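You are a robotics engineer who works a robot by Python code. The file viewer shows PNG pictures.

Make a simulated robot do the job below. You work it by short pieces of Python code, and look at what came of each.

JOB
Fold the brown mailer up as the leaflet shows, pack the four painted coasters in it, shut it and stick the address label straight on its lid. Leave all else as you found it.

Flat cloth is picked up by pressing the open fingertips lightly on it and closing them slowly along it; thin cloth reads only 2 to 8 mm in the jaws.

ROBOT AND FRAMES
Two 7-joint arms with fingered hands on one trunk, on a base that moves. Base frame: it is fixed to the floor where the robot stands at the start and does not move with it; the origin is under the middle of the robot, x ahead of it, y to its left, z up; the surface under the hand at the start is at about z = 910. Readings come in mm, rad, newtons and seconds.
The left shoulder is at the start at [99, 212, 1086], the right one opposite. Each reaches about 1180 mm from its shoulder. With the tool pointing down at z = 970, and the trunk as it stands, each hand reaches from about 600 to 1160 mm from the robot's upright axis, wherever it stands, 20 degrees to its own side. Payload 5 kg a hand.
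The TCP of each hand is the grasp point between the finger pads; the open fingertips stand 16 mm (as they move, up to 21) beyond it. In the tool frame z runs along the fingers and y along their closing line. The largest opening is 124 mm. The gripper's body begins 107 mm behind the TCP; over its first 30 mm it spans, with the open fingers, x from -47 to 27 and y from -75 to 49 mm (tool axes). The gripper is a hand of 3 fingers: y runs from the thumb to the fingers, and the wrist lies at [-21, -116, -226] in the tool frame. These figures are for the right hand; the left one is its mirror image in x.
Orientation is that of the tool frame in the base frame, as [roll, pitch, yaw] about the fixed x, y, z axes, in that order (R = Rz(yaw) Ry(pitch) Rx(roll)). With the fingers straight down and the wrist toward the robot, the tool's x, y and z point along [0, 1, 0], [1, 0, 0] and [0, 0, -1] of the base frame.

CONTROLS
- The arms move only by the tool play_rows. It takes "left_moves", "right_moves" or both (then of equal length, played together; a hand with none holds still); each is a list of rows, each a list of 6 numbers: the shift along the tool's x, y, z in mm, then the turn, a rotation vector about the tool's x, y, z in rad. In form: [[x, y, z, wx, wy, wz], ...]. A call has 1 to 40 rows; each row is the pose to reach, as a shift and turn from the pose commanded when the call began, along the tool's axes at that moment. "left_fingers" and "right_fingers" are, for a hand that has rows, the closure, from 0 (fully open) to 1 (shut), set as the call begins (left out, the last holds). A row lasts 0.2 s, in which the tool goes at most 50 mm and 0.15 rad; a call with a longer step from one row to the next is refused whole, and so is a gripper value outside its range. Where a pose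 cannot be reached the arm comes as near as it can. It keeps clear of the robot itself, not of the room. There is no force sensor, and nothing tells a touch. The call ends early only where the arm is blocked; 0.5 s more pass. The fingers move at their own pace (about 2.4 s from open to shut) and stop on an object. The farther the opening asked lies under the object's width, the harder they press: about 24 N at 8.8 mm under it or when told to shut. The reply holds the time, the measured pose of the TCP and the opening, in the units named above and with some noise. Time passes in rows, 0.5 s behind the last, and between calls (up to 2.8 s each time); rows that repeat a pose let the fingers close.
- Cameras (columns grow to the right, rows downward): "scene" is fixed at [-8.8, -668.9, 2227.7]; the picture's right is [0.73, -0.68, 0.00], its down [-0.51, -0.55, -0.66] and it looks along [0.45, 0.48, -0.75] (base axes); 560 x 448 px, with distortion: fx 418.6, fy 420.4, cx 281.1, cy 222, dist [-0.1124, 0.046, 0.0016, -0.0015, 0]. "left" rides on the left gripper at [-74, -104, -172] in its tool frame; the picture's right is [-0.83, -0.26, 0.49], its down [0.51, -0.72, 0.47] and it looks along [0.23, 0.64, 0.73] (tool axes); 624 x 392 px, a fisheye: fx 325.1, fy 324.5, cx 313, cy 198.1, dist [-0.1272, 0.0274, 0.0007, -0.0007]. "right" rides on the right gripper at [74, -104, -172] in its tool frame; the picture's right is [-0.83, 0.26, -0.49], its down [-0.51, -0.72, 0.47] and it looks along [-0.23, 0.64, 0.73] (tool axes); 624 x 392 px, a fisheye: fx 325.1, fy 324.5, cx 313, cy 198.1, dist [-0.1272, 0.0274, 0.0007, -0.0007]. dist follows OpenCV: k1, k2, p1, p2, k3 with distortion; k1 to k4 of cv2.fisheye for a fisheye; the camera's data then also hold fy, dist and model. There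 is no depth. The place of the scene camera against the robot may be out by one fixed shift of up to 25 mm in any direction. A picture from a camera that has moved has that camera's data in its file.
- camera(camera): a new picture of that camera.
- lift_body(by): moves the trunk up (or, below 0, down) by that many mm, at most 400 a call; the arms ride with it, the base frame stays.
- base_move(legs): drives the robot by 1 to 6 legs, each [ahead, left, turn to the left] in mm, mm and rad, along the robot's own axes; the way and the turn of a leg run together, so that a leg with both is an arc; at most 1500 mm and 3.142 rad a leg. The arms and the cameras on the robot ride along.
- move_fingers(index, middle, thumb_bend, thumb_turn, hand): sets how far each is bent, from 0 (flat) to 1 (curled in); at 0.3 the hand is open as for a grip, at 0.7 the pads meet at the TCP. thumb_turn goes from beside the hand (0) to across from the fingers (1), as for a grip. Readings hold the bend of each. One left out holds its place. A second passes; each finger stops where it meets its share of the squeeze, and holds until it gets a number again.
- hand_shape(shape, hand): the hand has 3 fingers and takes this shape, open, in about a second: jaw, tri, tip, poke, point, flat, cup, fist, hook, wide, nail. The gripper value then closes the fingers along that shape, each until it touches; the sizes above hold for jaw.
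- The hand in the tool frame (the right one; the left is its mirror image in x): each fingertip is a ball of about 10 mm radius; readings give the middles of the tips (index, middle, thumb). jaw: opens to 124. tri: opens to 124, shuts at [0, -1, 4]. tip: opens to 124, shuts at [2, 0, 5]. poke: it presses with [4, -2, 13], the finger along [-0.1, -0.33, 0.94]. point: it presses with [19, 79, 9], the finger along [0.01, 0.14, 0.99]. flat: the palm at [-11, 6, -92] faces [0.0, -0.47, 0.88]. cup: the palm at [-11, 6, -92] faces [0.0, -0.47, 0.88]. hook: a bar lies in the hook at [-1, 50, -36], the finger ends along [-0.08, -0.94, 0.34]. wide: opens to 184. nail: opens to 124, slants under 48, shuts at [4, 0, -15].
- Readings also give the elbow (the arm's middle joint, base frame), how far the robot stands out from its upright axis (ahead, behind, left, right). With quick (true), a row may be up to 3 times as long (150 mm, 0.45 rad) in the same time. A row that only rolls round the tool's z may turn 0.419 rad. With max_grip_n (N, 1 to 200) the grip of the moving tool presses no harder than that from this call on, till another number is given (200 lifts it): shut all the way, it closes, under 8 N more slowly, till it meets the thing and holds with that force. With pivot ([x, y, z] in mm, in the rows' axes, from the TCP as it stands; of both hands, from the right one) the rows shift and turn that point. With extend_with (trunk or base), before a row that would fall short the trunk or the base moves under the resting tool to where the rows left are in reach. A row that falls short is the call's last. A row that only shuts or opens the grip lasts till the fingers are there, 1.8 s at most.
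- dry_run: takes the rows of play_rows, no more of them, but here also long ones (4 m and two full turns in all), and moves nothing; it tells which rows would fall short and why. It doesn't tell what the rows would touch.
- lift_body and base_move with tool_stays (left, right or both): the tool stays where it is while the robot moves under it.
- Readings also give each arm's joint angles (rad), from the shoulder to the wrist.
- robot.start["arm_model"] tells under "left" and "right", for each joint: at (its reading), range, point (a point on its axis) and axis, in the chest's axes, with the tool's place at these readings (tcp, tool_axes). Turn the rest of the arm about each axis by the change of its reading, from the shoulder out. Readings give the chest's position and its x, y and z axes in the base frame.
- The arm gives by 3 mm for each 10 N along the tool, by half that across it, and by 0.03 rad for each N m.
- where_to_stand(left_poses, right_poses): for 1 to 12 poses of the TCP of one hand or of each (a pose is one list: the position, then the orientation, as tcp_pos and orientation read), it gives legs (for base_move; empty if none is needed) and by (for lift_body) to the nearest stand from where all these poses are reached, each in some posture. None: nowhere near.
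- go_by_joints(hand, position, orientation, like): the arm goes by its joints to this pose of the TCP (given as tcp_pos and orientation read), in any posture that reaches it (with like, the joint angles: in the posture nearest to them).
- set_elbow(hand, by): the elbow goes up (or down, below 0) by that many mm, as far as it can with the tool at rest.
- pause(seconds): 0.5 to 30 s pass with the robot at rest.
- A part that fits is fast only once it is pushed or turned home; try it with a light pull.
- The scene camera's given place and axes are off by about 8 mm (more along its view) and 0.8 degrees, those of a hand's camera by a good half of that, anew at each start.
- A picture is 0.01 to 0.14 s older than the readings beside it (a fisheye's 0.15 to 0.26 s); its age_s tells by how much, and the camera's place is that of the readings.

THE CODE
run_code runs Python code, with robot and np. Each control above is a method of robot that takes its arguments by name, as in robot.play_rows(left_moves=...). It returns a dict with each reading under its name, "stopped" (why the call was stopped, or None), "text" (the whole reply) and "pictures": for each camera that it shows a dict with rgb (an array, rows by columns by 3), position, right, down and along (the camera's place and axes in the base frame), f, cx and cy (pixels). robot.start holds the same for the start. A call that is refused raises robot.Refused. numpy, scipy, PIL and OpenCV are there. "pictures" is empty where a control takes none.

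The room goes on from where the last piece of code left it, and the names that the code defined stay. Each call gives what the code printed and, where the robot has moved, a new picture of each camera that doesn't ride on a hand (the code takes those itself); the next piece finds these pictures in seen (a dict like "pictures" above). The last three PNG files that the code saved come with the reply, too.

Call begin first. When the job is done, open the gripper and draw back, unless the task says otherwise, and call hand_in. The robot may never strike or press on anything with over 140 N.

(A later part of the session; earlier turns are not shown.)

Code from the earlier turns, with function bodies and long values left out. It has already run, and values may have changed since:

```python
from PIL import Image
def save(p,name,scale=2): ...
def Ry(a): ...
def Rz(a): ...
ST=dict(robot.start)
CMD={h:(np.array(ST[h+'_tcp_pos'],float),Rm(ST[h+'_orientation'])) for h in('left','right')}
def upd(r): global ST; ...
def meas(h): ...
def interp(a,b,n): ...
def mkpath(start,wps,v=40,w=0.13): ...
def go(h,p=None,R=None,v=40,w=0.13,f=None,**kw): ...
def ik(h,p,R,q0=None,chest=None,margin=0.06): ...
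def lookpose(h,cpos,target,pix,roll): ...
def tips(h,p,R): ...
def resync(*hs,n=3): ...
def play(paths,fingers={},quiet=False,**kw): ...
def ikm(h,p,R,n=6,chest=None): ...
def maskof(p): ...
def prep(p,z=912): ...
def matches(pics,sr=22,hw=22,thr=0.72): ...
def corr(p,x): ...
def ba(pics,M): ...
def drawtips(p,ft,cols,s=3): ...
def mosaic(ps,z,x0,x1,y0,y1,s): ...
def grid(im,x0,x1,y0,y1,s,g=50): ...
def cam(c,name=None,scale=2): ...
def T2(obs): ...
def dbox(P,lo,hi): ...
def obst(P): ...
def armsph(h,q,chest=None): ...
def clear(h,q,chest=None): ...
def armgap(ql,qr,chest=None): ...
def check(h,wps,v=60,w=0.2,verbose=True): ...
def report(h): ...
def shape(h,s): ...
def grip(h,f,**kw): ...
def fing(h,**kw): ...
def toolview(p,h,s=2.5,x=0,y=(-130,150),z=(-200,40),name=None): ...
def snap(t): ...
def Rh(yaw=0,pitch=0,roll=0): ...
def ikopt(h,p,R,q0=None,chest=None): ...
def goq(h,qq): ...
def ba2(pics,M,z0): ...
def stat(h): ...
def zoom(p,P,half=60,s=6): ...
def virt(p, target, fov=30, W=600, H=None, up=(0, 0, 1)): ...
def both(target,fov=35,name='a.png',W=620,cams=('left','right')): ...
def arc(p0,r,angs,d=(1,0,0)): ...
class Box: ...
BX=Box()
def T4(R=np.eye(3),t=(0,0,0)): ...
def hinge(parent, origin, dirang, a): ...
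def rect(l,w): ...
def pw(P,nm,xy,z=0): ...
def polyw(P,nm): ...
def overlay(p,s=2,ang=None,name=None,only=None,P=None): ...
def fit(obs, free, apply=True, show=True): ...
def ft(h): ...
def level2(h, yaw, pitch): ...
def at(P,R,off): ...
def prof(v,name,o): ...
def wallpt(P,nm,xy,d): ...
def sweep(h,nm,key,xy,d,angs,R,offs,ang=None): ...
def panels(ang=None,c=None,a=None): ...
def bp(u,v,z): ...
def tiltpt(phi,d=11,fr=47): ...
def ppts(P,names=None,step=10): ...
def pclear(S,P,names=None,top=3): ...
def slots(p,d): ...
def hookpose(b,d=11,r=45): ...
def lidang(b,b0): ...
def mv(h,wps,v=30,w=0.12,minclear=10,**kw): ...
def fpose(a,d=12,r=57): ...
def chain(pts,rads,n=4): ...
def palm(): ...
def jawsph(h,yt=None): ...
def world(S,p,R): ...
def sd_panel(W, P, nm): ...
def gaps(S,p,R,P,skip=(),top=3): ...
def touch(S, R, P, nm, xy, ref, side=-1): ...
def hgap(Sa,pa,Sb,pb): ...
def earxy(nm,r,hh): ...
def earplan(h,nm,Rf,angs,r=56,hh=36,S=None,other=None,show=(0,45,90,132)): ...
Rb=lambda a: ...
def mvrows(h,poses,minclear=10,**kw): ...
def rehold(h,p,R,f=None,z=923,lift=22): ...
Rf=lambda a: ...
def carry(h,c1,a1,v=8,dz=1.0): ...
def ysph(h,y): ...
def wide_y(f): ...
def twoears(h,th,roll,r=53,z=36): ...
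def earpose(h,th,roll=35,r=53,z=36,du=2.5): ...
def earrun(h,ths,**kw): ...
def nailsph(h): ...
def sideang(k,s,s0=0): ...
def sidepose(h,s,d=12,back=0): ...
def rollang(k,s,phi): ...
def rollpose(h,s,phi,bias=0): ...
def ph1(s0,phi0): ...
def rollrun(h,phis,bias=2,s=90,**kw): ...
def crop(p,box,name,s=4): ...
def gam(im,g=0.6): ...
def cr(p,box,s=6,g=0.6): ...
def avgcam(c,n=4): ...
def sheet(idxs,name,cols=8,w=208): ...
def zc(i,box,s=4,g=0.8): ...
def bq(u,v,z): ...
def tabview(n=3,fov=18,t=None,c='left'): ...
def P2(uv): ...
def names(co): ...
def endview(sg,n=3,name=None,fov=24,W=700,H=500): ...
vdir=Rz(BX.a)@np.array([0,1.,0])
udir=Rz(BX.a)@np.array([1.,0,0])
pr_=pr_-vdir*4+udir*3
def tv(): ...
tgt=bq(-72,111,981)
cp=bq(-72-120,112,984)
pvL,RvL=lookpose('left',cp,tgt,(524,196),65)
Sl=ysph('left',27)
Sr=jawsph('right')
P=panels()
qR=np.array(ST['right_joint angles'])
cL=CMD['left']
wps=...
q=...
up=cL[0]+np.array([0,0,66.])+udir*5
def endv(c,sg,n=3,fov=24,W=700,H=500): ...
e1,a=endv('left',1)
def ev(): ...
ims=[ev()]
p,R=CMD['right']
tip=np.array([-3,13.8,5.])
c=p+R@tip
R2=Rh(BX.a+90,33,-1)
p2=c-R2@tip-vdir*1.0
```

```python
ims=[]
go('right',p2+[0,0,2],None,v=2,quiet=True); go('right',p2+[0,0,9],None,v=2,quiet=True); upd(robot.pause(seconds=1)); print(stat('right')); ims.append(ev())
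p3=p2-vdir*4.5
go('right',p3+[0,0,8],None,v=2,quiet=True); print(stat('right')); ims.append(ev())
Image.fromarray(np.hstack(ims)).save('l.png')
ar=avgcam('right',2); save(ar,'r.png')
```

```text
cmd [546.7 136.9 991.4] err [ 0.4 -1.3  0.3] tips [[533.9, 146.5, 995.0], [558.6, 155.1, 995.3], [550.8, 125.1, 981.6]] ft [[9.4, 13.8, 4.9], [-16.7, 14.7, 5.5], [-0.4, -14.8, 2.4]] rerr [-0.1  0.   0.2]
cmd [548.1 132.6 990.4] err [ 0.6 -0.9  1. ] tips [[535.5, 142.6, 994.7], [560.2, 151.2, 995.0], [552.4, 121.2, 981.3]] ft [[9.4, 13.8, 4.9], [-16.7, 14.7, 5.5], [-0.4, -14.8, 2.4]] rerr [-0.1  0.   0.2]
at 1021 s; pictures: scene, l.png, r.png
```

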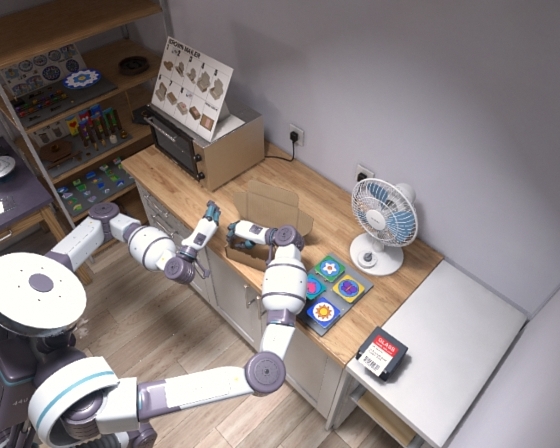

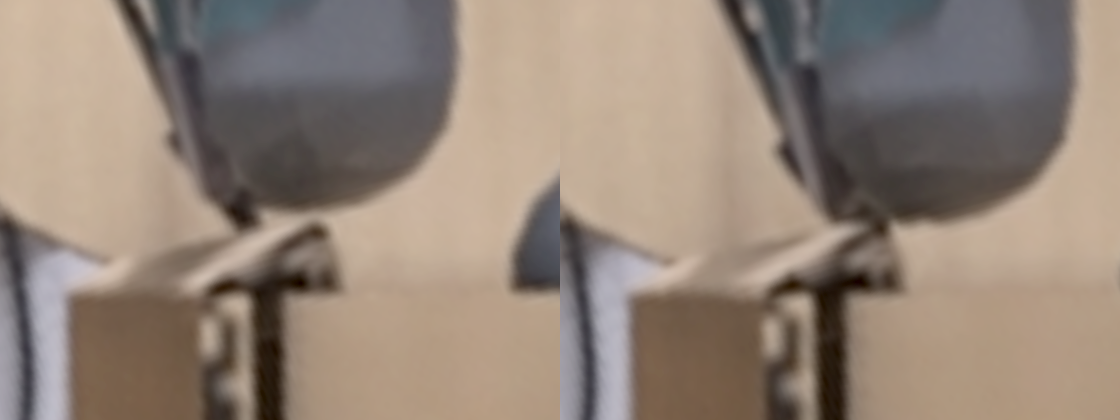

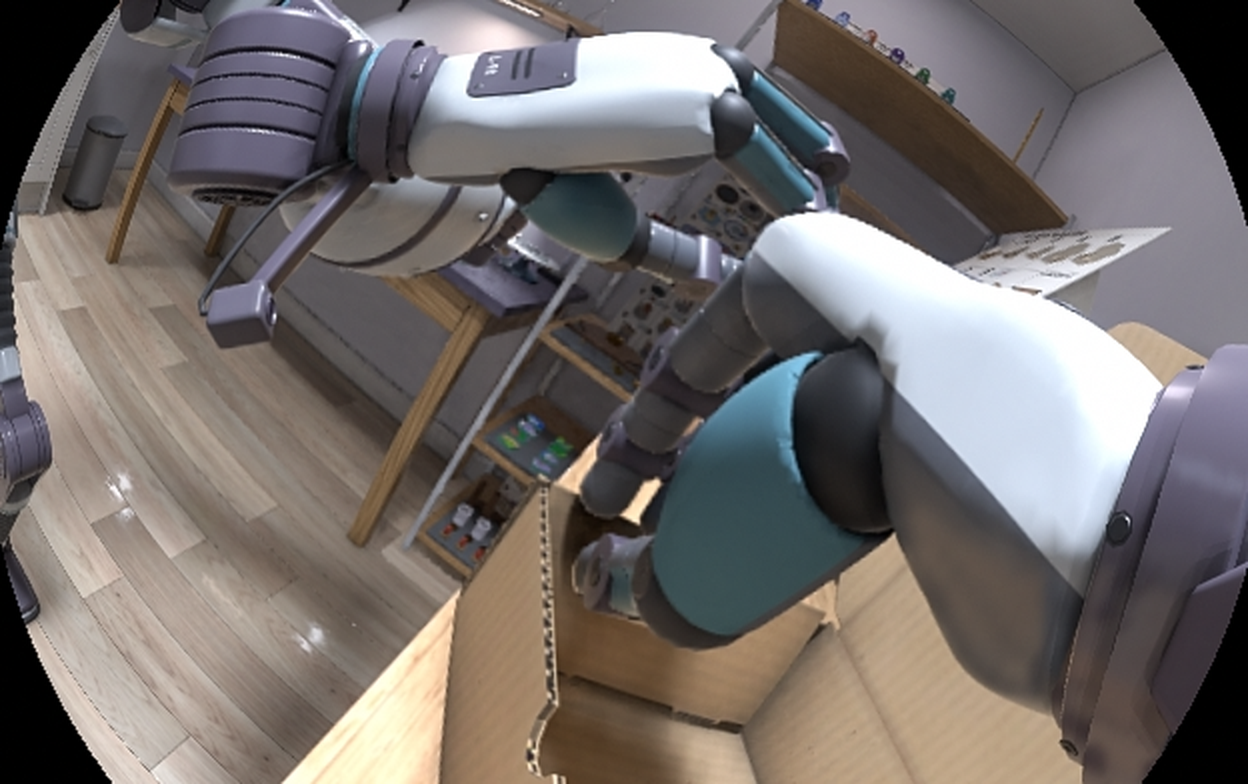

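```python
ims=[]
for dz in [2,-2,-6,-10]:
    go('right',p3+[0,0,dz],None,v=1.5,quiet=True); print(stat('right')); ims.append(ev())
Image.fromarray(np.vstack([np.hstack(ims[:2]),np.hstack(ims[2:])])).save('l.png')
ar=avgcam('right',2); Image.fromarray(zc(ar,(220,220,440,392),5,0.6)).save('r.png')
```

```text
cmd [548.1 132.6 984.4] err [ 0.  -0.8  3.5] tips [[535.1, 144.6, 991.4], [559.6, 151.3, 991.6], [551.8, 121.4, 977.8]] ft [[8.7, 15.4, 5.7], [-16.7, 14.7, 5.5], [-0.4, -14.8, 2.4]] rerr [0.2 0.  0.2]
cmd [548.1 132.6 980.4] err [ 1.7 -1.3  6. ] tips [[536.0, 145.3, 991.0], [561.3, 150.8, 990.1], [553.5, 120.9, 976.2]] ft [[9.1, 17.1, 5.6], [-16.7, 14.7, 5.5], [-0.4, -14.8, 2.4]] rerr [0.4 0.3 0.1]
cmd [548.1 132.6 976.4] err [ 2.2 -0.9  9.8] tips [[537.8, 144.7, 990.8], [561.9, 151.1, 990.0], [554.0, 121.3, 976.0]] ft [[8.2, 16.0, 5.0], [-16.7, 14.7, 5.5], [-0.4, -14.8, 2.4]] rerr [ 0.7  0.3 -0. ]
cmd [548.1 132.6 972.4] err [ 1.2 -1.3 13.5] tips [[536.7, 144.8, 989.3], [560.9, 150.7, 989.8], [552.9, 121.0, 975.6]] ft [[8.2, 15.7, 6.4], [-16.7, 14.7, 5.5], [-0.4, -14.8, 2.4]] rerr [ 1.   0.4 -0. ]
at 1025 s; pictures: scene, l.png, r.png
```

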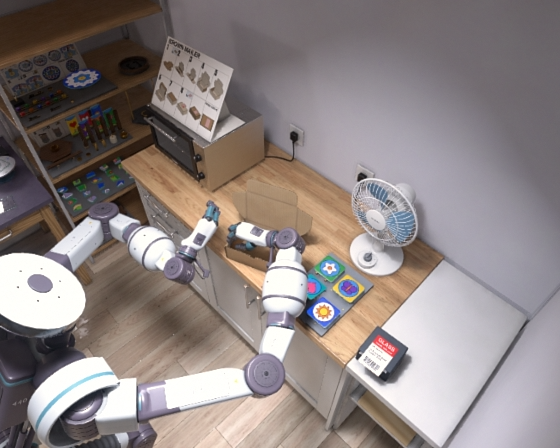

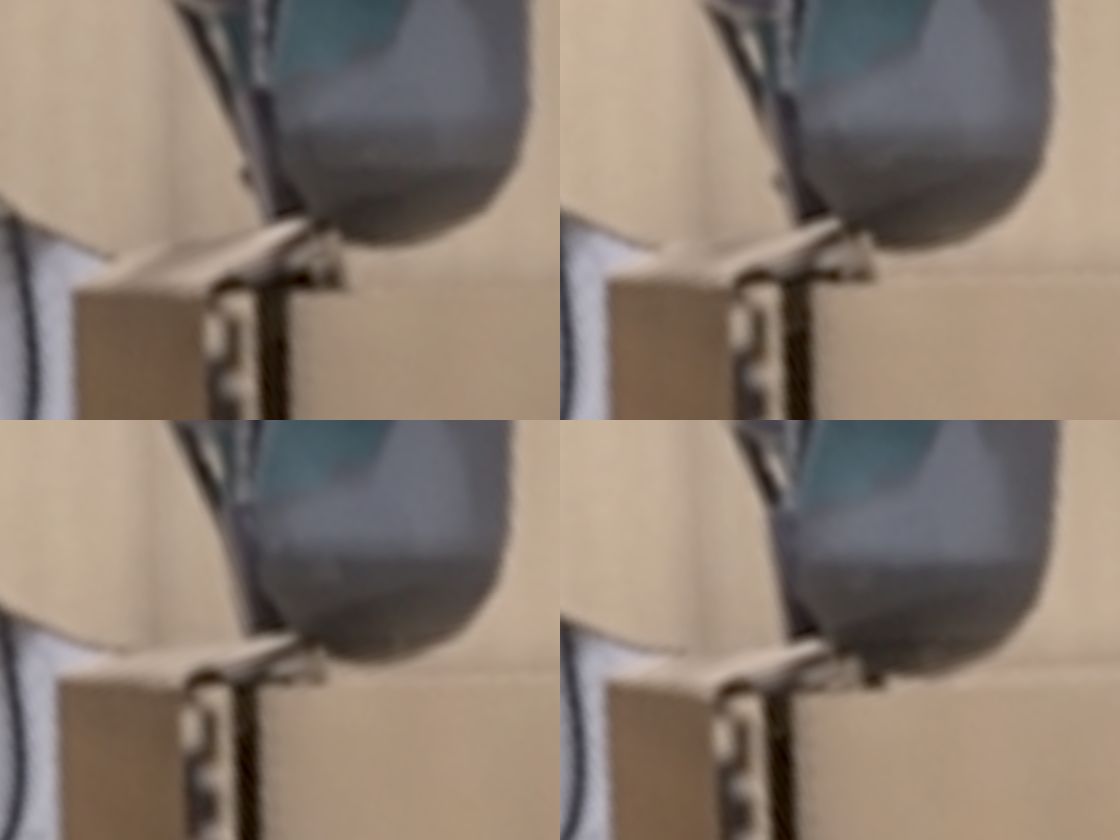

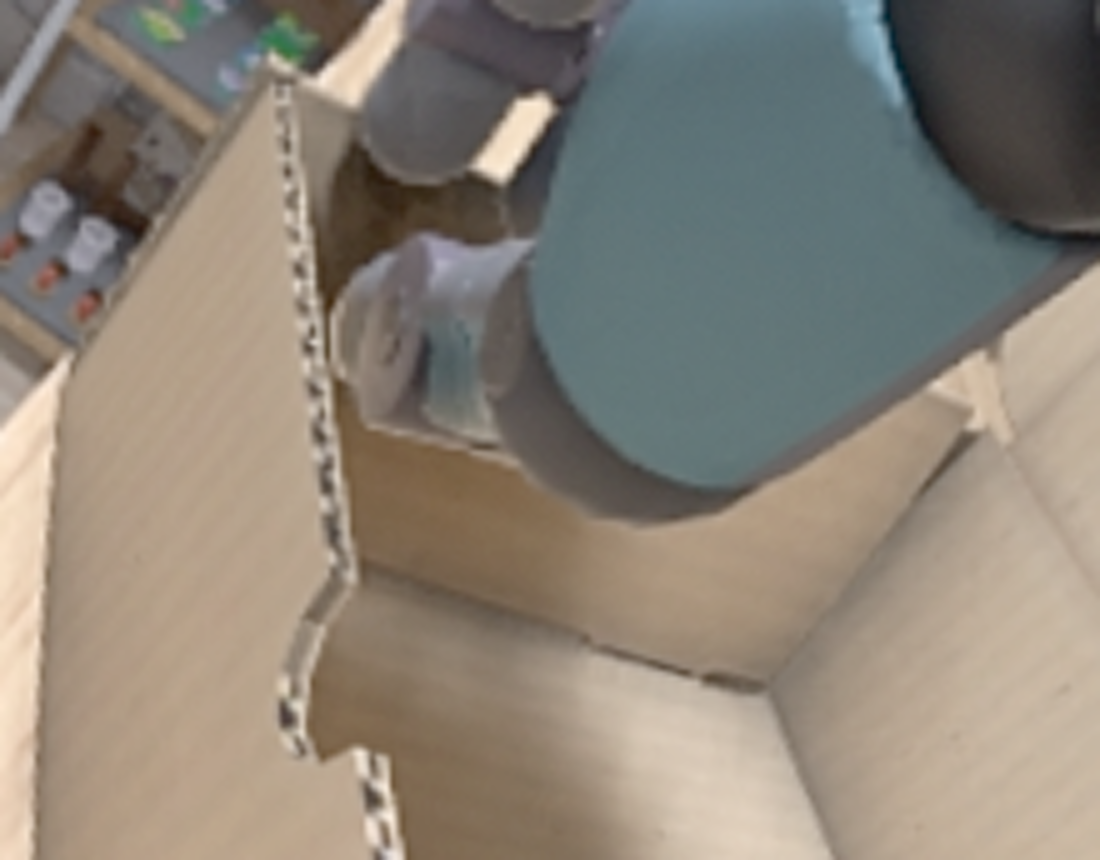

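```python
go('right',p3+[0,0,-3],None,v=2,quiet=True)
al=avgcam('left',2); ar=avgcam('right',2)
overlay(al,name='l.png',only=['sL','dustL']); overlay(ar,name='r.png',only=['front','base'])
```

```text
at 1026 s; pictures: scene, l.png, r.png
```

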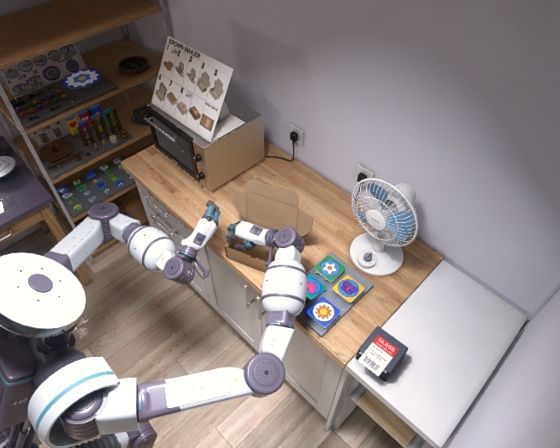

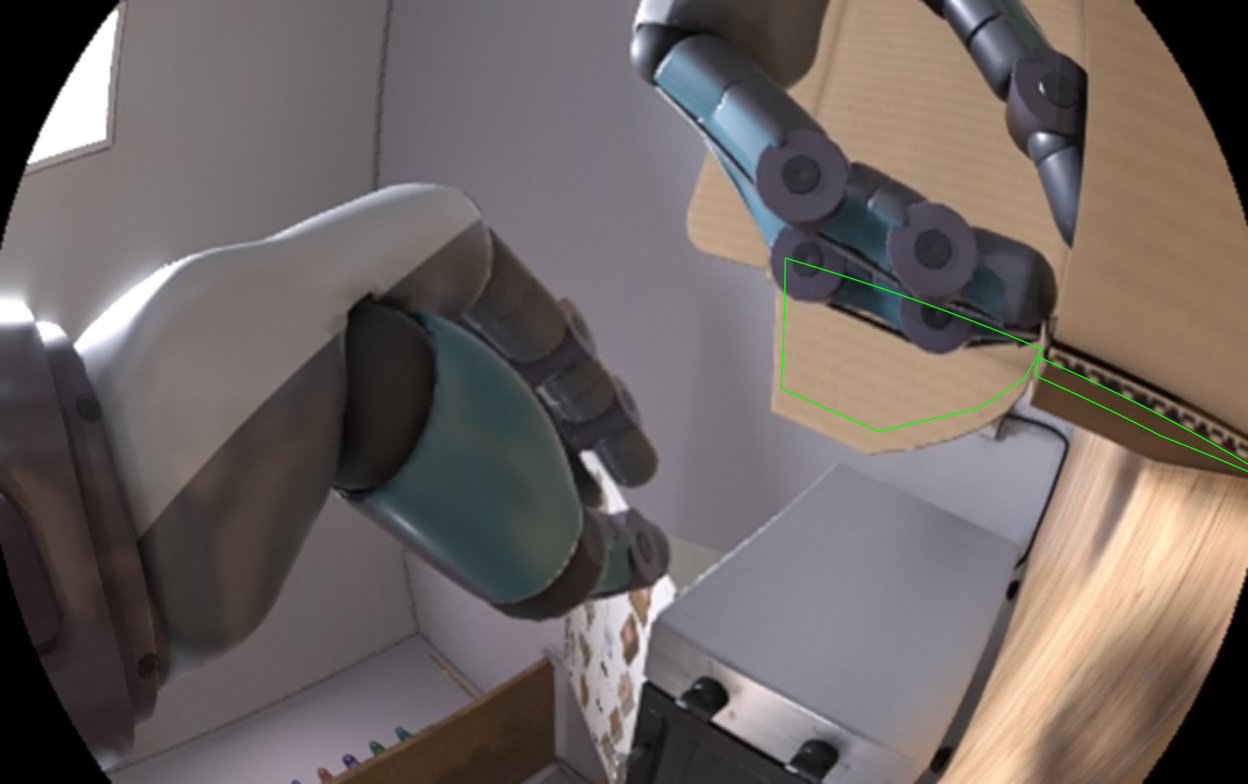

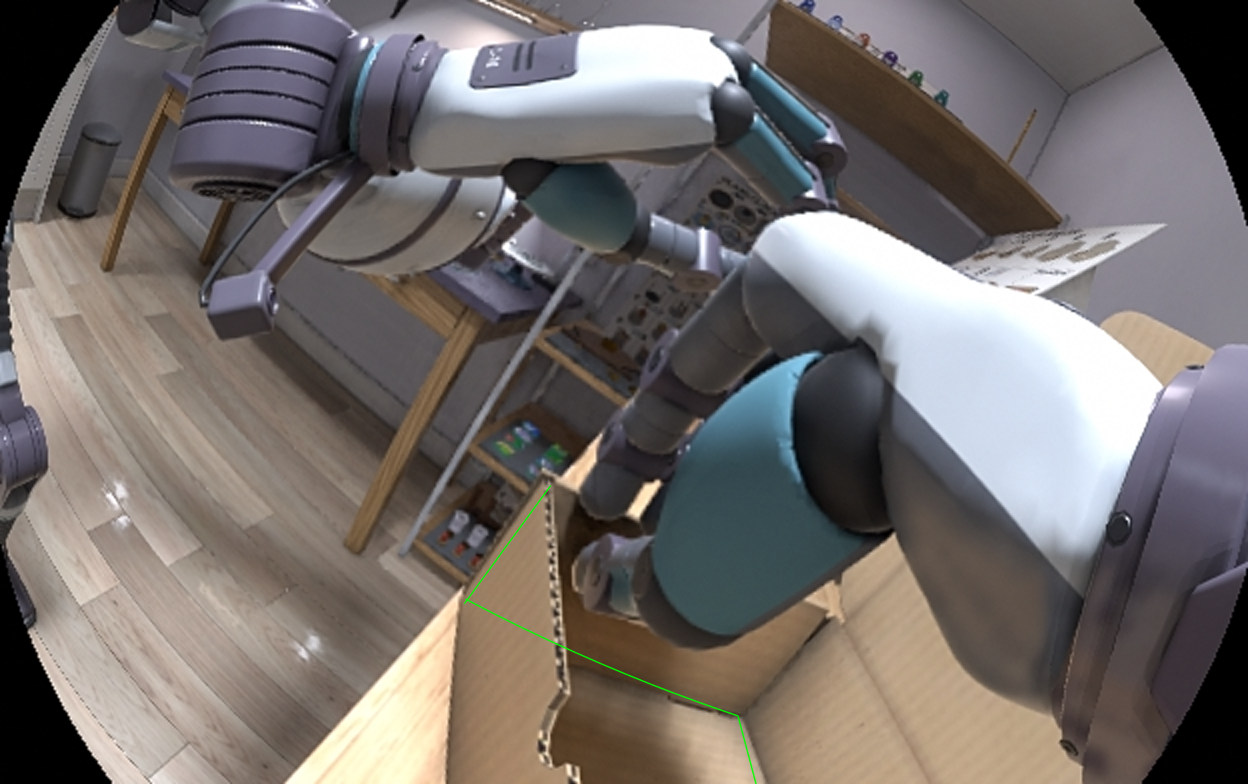

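```python
obs=[(ar,'sL',(67.4,73.5),(545,471)),(ar,'base',(-75,117),(463,592)),(al,'sL',(67.4,73.5),(1054,350)),(al,'sL',(67.4,-73.5),(1033,400)),(al,'base',(74,117),(1143,459)),(ar,'front',(67.5,-9),(568,690))]
print([pw(panels(),o[1],o[2]).round() for o in obs])
fit(obs[:5],['x','y','a'])
overlay(al,name='l.png',only=['sL','dustL']); overlay(ar,name='r.png',only=['front','base'])
vdir=Rz(BX.a)@np.array([0,1.,0]); udir=Rz(BX.a)@np.array([1.,0,0])
def tobox(p): return Rz(-BX.a)@(np.array(p)-np.r_[BX.c,0])
print([tobox(t).round(1) for t in tips('right',*meas('right'))])
BX.ang.update(sL=89,rL=76,iL=95)
P=panels(); RLn=Rh(BX.a-90,8); pLn=bq(24,108,937); Sl=ysph('left',28)
print(gaps(Sl,pLn,RLn,P,skip=('eBL','eFL'),top=5),hgap(Sl,(pLn,RLn),jawsph('right'),meas('right')),hgap(Sl,(pLn+[0,0,40],RLn),jawsph('right'),meas('right')),hgap(Sl,(pLn+[0,0,70],RLn),jawsph('right'),meas('right')))
```

```text
[array([517., 152., 978.]), array([515., 153., 911.]), array([517., 152., 978.]), array([657., 195., 978.]), array([657., 197., 911.]), array([549.,  50., 978.])]
{'x': 626.0, 'y': 69.3, 'a': 21.2} res [-0.   4.2 -1.8  1.5 -7.   0.3 -2.5 -1.2  5.   1.3]
[array([-56.7,  99.3, 990.9]), array([-31.3, 100.2, 991.1]), array([-49.5,  75.3, 977.1])]
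[(9, 'sL', 38), (10, 'iL', 12), (13, 'base', 12), (19, 'rL', 32), (25, 'back', 25)] 19 23 24
at 1026 s; pictures: l.png, r.png
```

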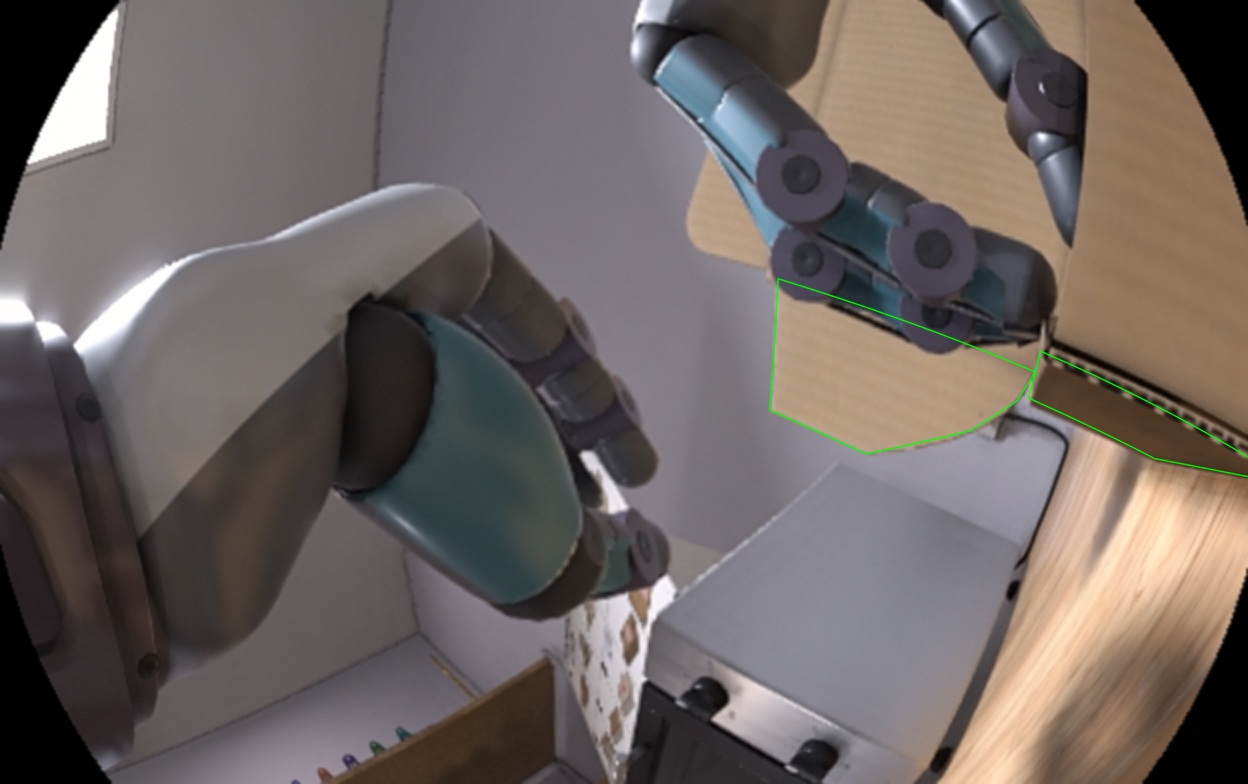

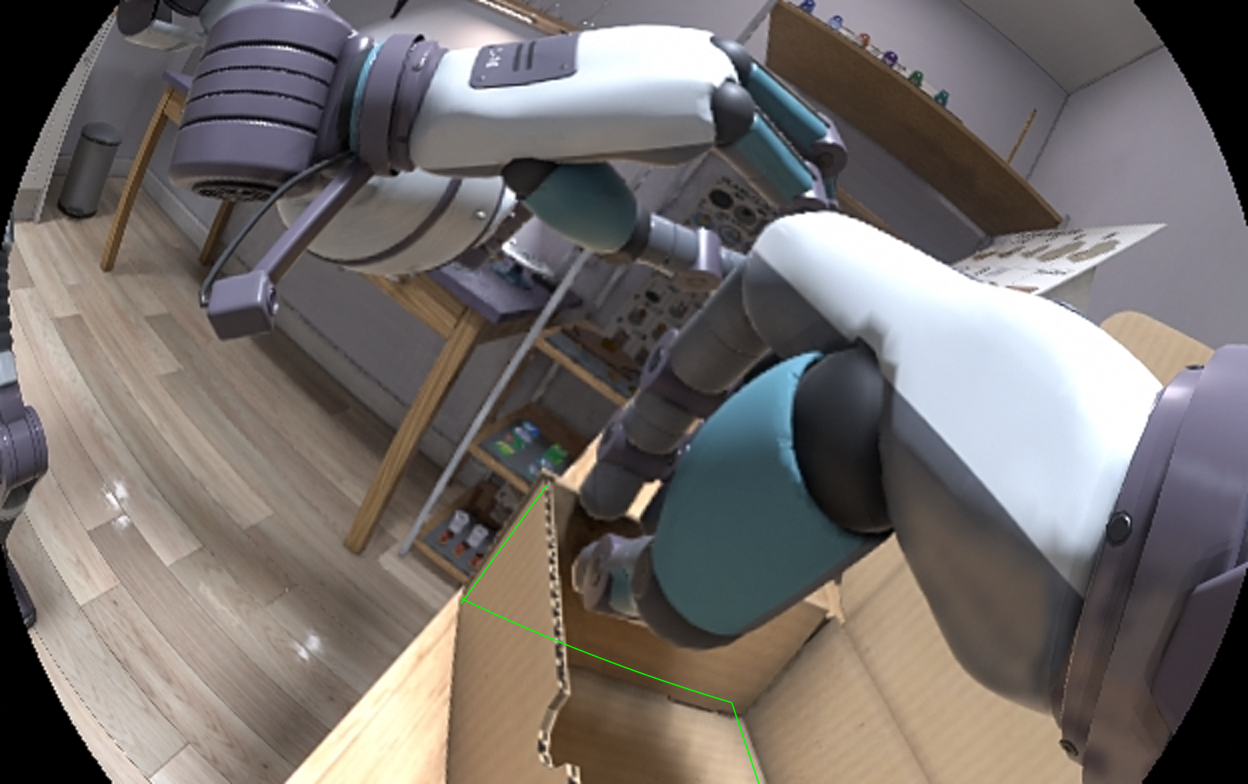

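```python
pLn=bq(24,108,938); up=pLn+np.array([0,0,68.])
mv('left',[(pvL+[-30,25,25],RvL),(np.array([500,310,1100.]),Rh(-5,45)),(np.array([530,300,1080.]),Rh(-45,20)),(up+vdir*60+[0,0,12],RLn)],v=25,f=0.66)
mv('left',[(up,RLn)],v=12,quiet=True)
print(np.round(ST['left_joint angles'],1))
al=avgcam('left',1); overlay(al,name='l0.png',only=['sL','rL'])
mv('left',[(pLn,RLn)],v=8)
al=avgcam('left',2); ar=avgcam('right',2)
overlay(al,name='l.png',only=['sL','rL']); Image.fromarray(zc(ar,(220,220,440,392),5,0.6)).save('r.png')
```

```text
left: pos [ 586.6  231.7 1017.6] err [-0.9 -2.9 -0.4] rerr [-0.1 -0.1 -0.1] w 40.8 clear ('oven', 107, 11)
[ 1.9  0.6 -0.9  1.5  1.6 -1.3 -0.4]
left: pos [608.5 176.5 939.9] err [-0.7 -2.1  1.9] rerr [-0.1 -0.1 -0.1] w 40.8 clear ('counter', 107, 8)
at 1036 s; pictures: scene, l0.png, l.png, r.png
```

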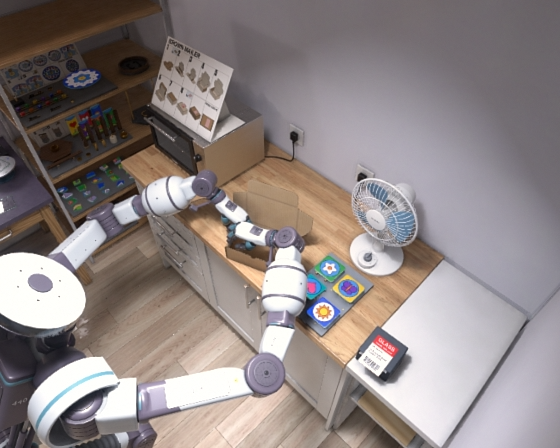

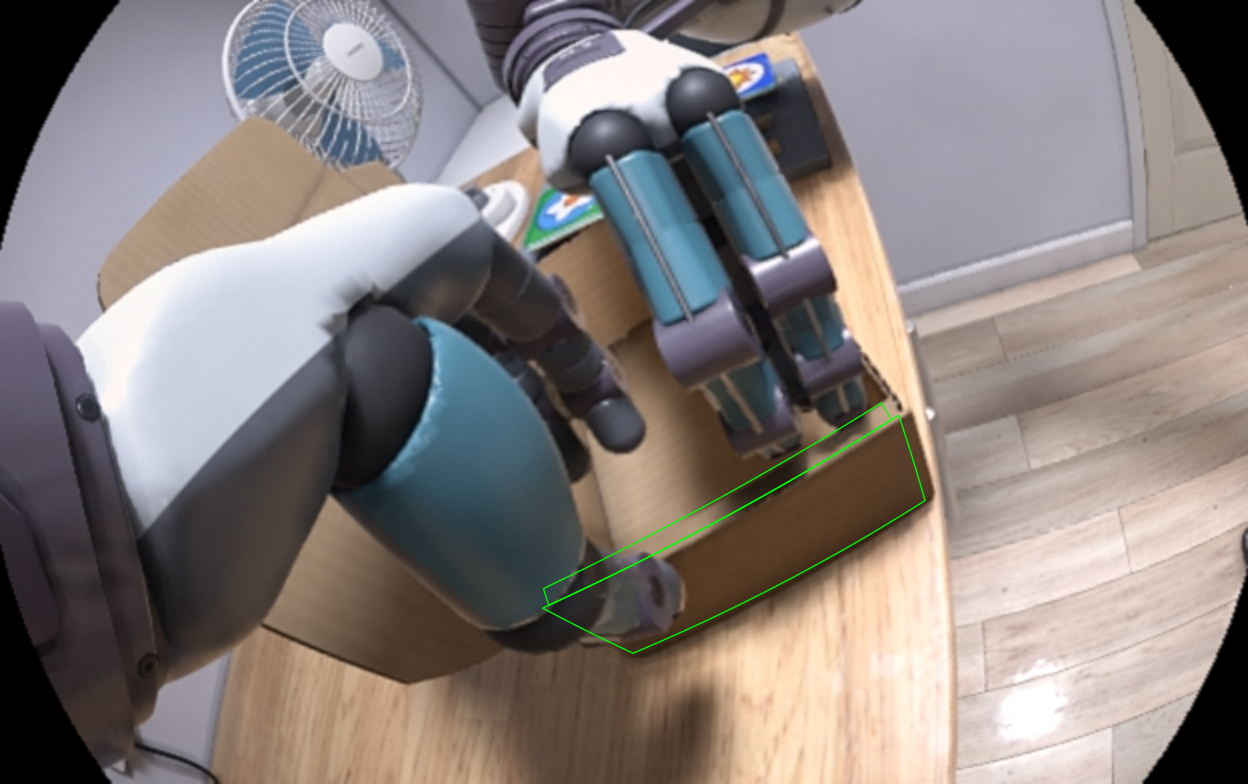

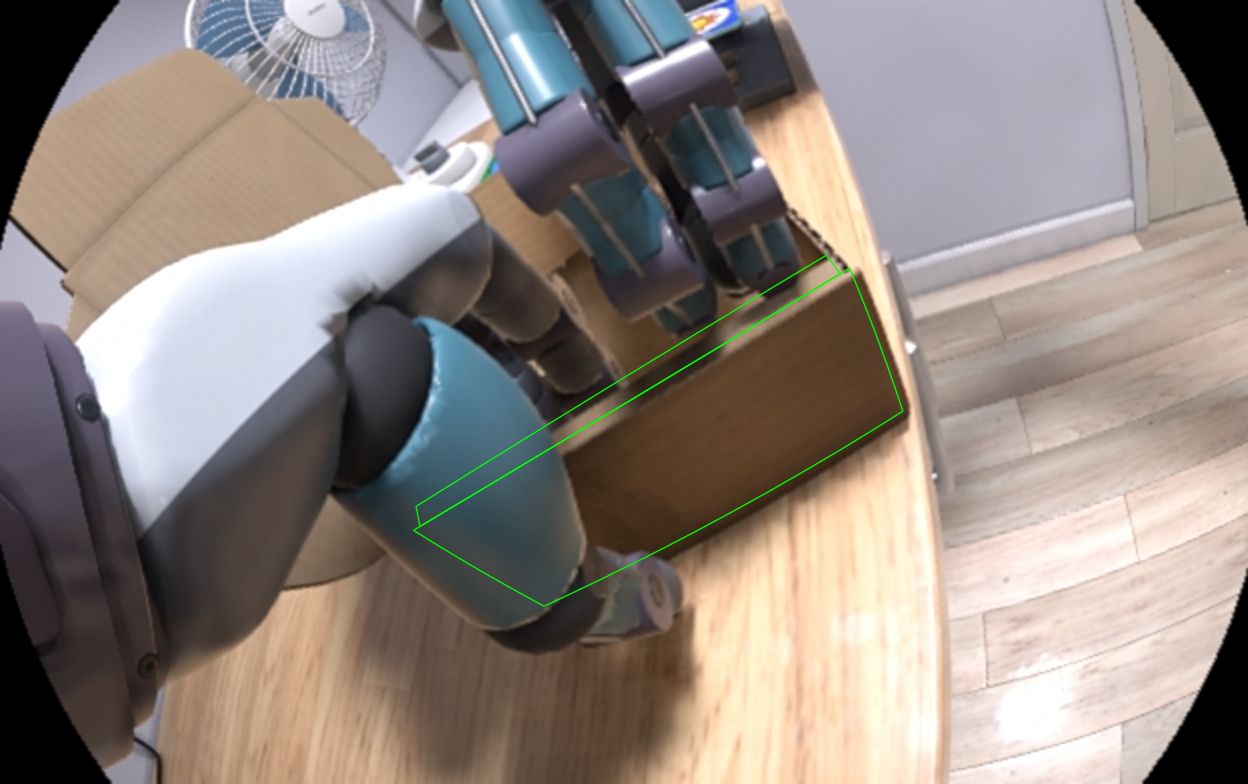

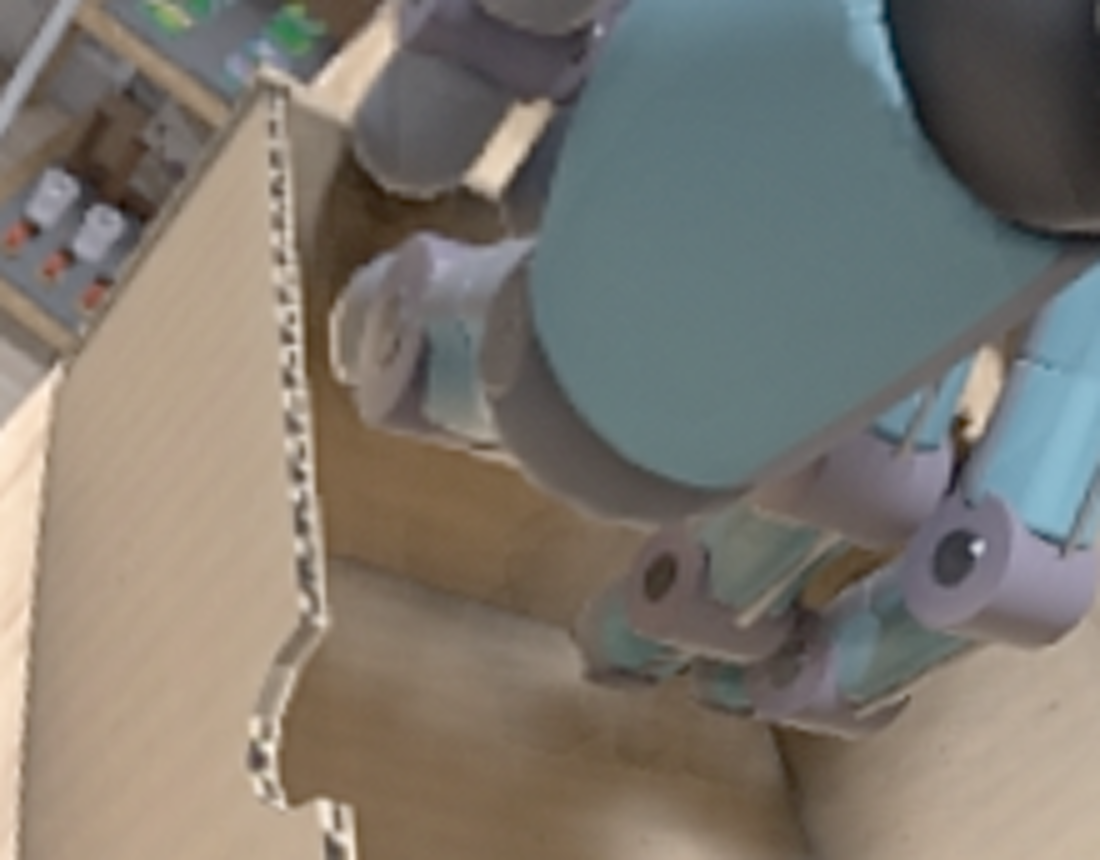

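```python
go('right',p3+[0,0,1],None,v=2,quiet=True); print(stat('right'))
for y in [23.5,20,17,14.5,12]:
    c=CMD['left']; play({'left':interp(c,(bq(24,131-y,937),RLn),2)},{'left':(71.5-y)/62.5},quiet=True)
grip('left',1.0,max_grip_n=12); print(stat('left')); print(stat('right'))
al=avgcam('left',2); ar=avgcam('right',2)
Image.fromarray(zc(al,(270,80,470,210),6,0.6)).save('l.png'); Image.fromarray(zc(ar,(220,220,440,392),5,0.6)).save('r.png')
```

```text
cmd [548.1 132.6 983.4] err [ 1.  -1.7  2.8] tips [[535.3, 142.2, 989.6], [560.7, 150.3, 989.9], [552.8, 120.5, 976.1]] ft [[9.9, 14.3, 5.2], [-16.7, 14.7, 5.5], [-0.4, -14.8, 2.4]] rerr [ 0.3  0.2 -0. ]
left grip 1.0 [0.68, 0.69, 0.67, 1.0] [[-7.7, 13.9, 4.0], [16.0, 13.8, 3.2], [-1.0, -11.3, 2.2]] 10.9
cmd [605.2 188.9 937. ] err [-0.9 -2.2  2. ] tips [[602.3, 170.6, 937.0], [624.3, 179.3, 937.8], [599.4, 196.5, 935.2]] ft [[-7.7, 13.9, 4.0], [16.0, 13.8, 3.2], [-1.0, -11.3, 2.2]] rerr [-0.2 -0.1 -0.1]
cmd [548.1 132.6 983.4] err [ 0.8 -2.1  3.3] tips [[535.9, 141.6, 990.5], [560.4, 150.0, 990.4], [552.6, 120.1, 976.6]] ft [[9.2, 14.2, 4.7], [-16.7, 14.7, 5.5], [-0.4, -14.8, 2.4]] rerr [0.3 0.1 0.2]
at 1043 s; pictures: scene, l.png, r.png
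```

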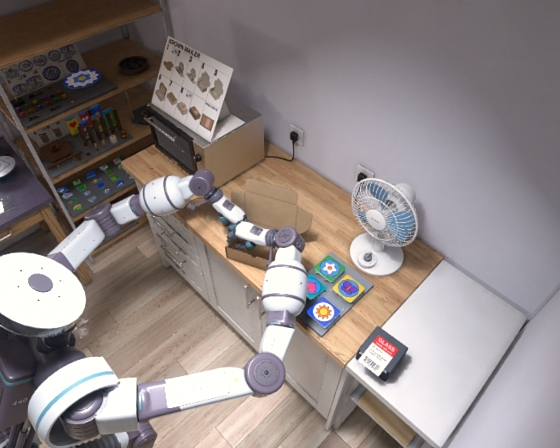

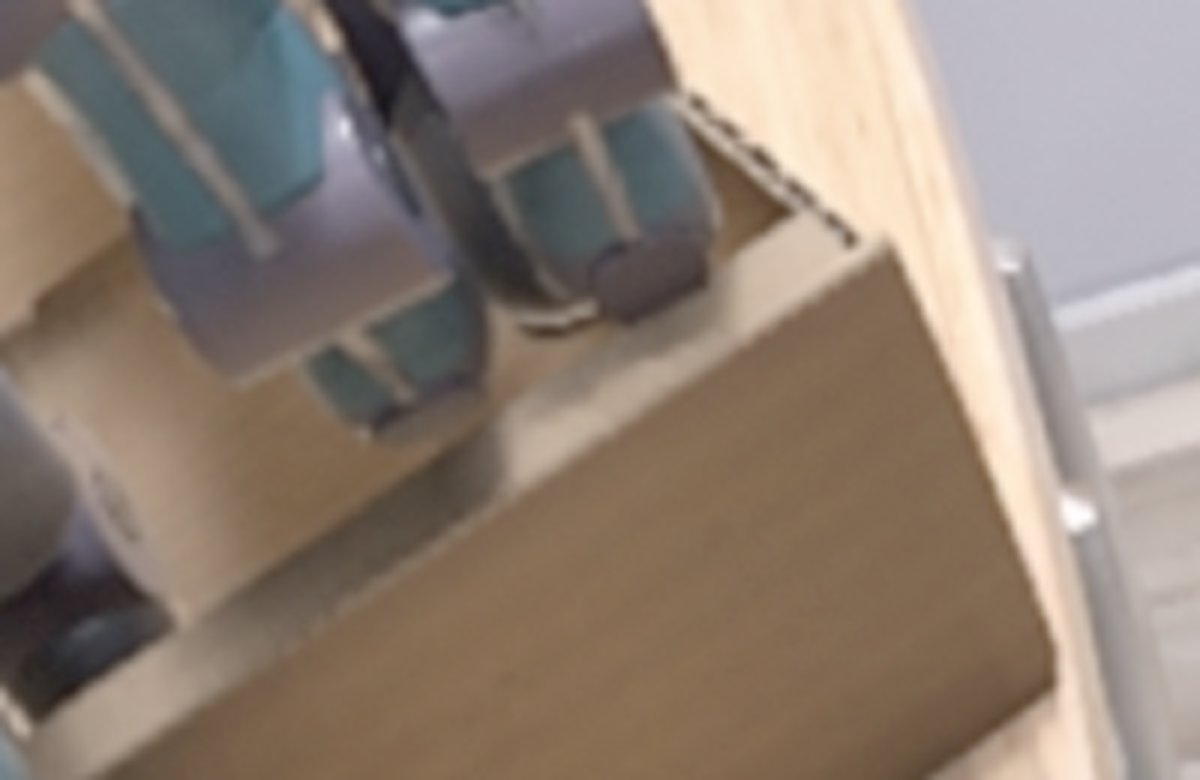

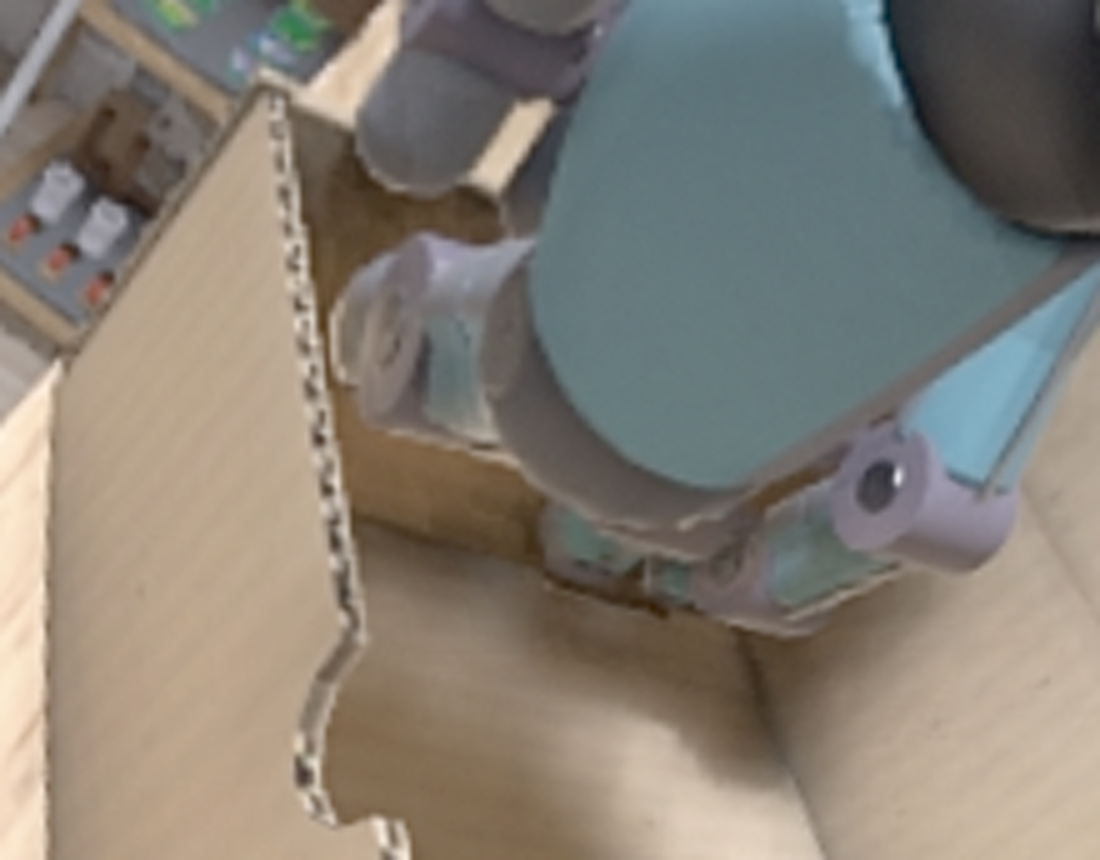

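```python
grip('left',1.0,max_grip_n=8)
ims=[]
for dz in [-4,-8,-11]:
    go('right',p3+[0,0,dz]+vdir*0.5,None,v=1.5,quiet=True); print(stat('right'))
al=avgcam('left',2); ims.append(zc(al,(300,90,440,180),5,0.6))
c=CMD['left']; play({'left':interp(c,(bq(24,114,938),RLn),2)},{'left':0.7},quiet=True,max_grip_n=24); print(stat('right'))
al=avgcam('left',2); ims.append(zc(al,(300,90,440,180),5,0.6))
Image.fromarray(np.hstack(ims)).save('l.png'); ar=avgcam('right',2); Image.fromarray(zc(ar,(220,220,440,392),5,0.6)).save('r.png')
```

```text
left grip 1.0 [0.68, 0.68, 0.67, 1.0] [[-7.5, 14.0, 5.1], [16.0, 13.8, 3.2], [-0.1, -12.2, 1.4]] 10.5
cmd [547.9 133.1 978.4] err [ 0.5 -2.3  8.6] tips [[536.7, 142.0, 990.3], [559.9, 150.3, 990.8], [552.1, 120.4, 976.8]] ft [[7.9, 13.6, 5.0], [-16.7, 14.7, 5.5], [-0.4, -14.8, 2.4]] rerr [0.6 0.3 0.3]
cmd [547.9 133.1 974.4] err [-0.1 -1.5 10.2] tips [[534.7, 144.6, 989.3], [559.3, 151.0, 988.4], [551.5, 121.3, 974.3]] ft [[8.7, 16.1, 5.1], [-16.7, 14.7, 5.5], [-0.4, -14.8, 2.4]] rerr [0.8 0.5 0.2]
cmd [547.9 133.1 971.4] err [ 0.2 -2.4 12.4] tips [[534.9, 143.7, 988.0], [559.7, 150.1, 987.7], [551.7, 120.4, 973.5]] ft [[8.9, 15.8, 5.6], [-16.7, 14.7, 5.5], [-0.4, -14.8, 2.4]] rerr [1.1 0.6 0.1]
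cmd [547.9 133.1 971.4] err [ 0.1 -1.  14.1] tips [[536.4, 143.8, 988.4], [559.6, 151.5, 989.4], [551.6, 121.8, 975.2]] ft [[7.7, 13.7, 5.7], [-16.7, 14.7, 5.5], [-0.4, -14.8, 2.4]] rerr [1.1 0.6 0.1]
at 1049 s; pictures: scene, l.png, r.png
```

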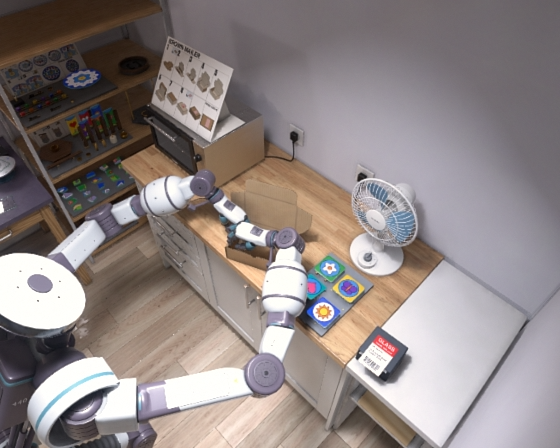

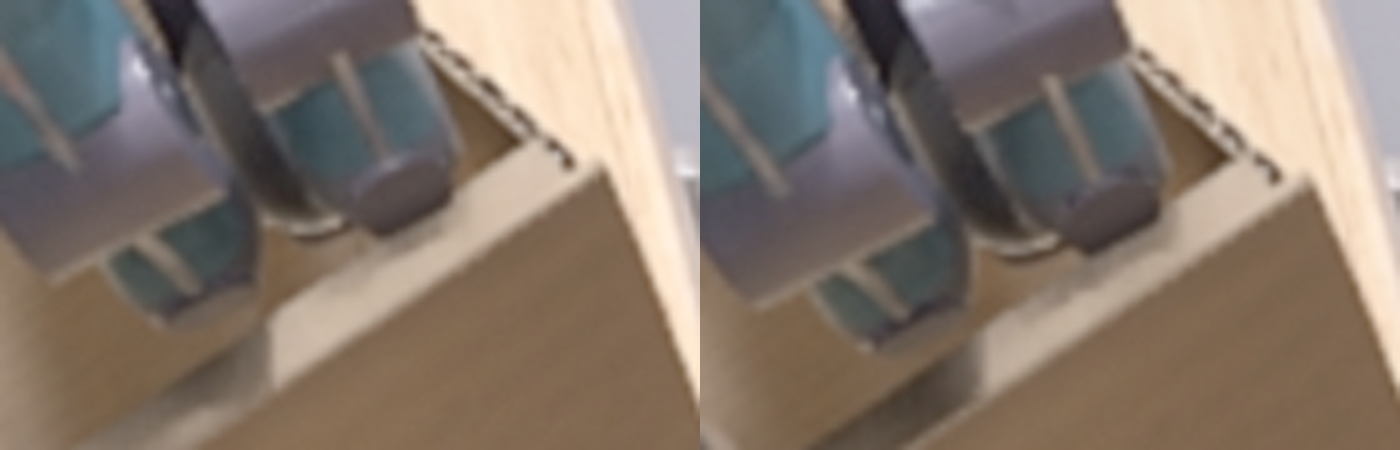

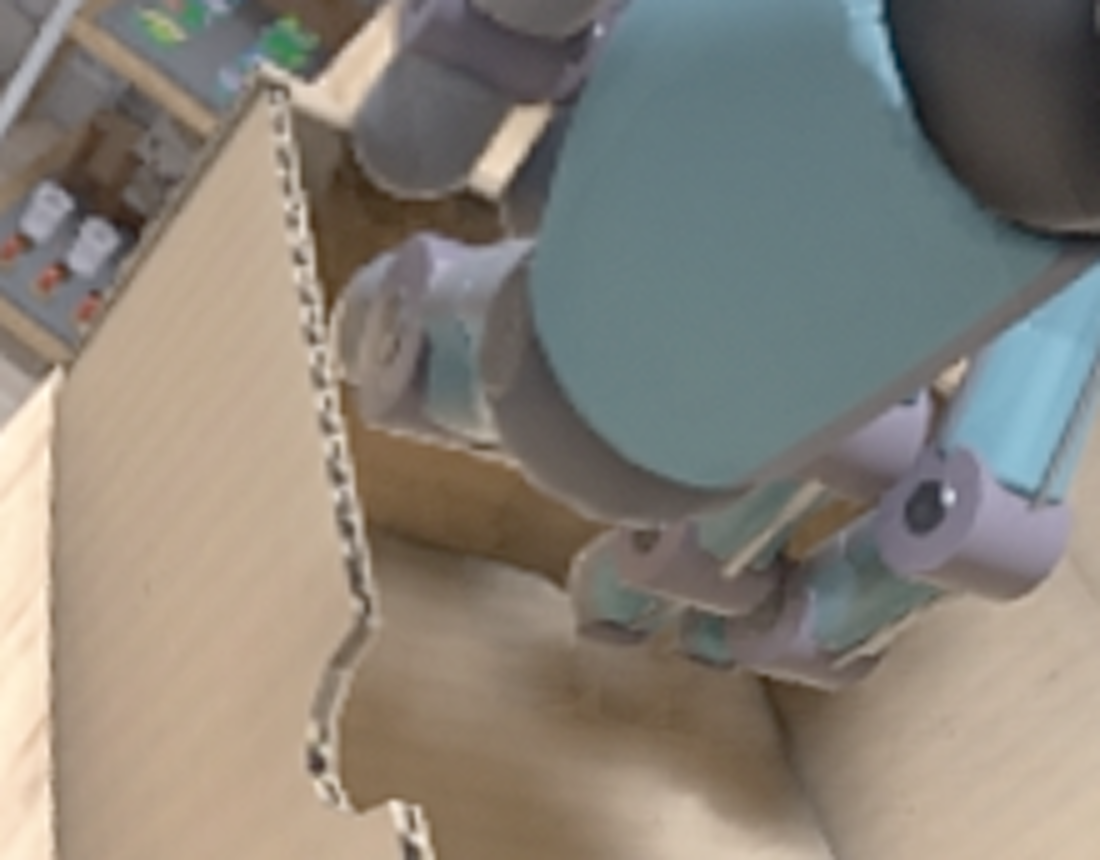

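```python
BX.a+=1.0
vdir=Rz(BX.a)@np.array([0,1.,0]); udir=Rz(BX.a)@np.array([1.,0,0])
tgt=bq(-72,111,981); cp=bq(-72-120,112,984); pvL,RvL=lookpose('left',cp,tgt,(524,196),65)
cL=CMD['left']; up=cL[0]+np.array([0,0,66.])+udir*2
mv('left',[(up,cL[1])],v=8,quiet=True)
mv('left',[(up+vdir*60+[0,0,12],cL[1]),(np.array([530,300,1080.]),Rh(-45,20)),(np.array([490,305,1100.]),Rh(0,45)),(pvL+[-30,25,25],RvL)],v=25,f=0.9)
mv('left',[(pvL,RvL)],v=15)
print(stat('right'))
Image.fromarray(ev()).save('l.png')
```

```text
left: pos [ 492.8  268.1 1120.8] err [-1.2  1.1  2.4] rerr [-0.1 -0.3 -0.1] w 11.5 clear ('counter', 140, 13)
left: pos [ 521.6  239.6 1094.5] err [-2.4 -2.4  1.1] rerr [-0.1 -0.2 -0.1] w 11.5 clear ('counter', 101, 13)
cmd [547.9 133.1 971.4] err [ 0.8 -2.7 12.6] tips [[537.0, 141.0, 987.2], [560.2, 149.8, 987.9], [552.4, 120.1, 973.7]] ft [[8.1, 13.1, 4.9], [-16.7, 14.7, 5.5], [-0.4, -14.8, 2.4]] rerr [1.  0.5 0.2]
at 1058 s; pictures: scene, l.png
```

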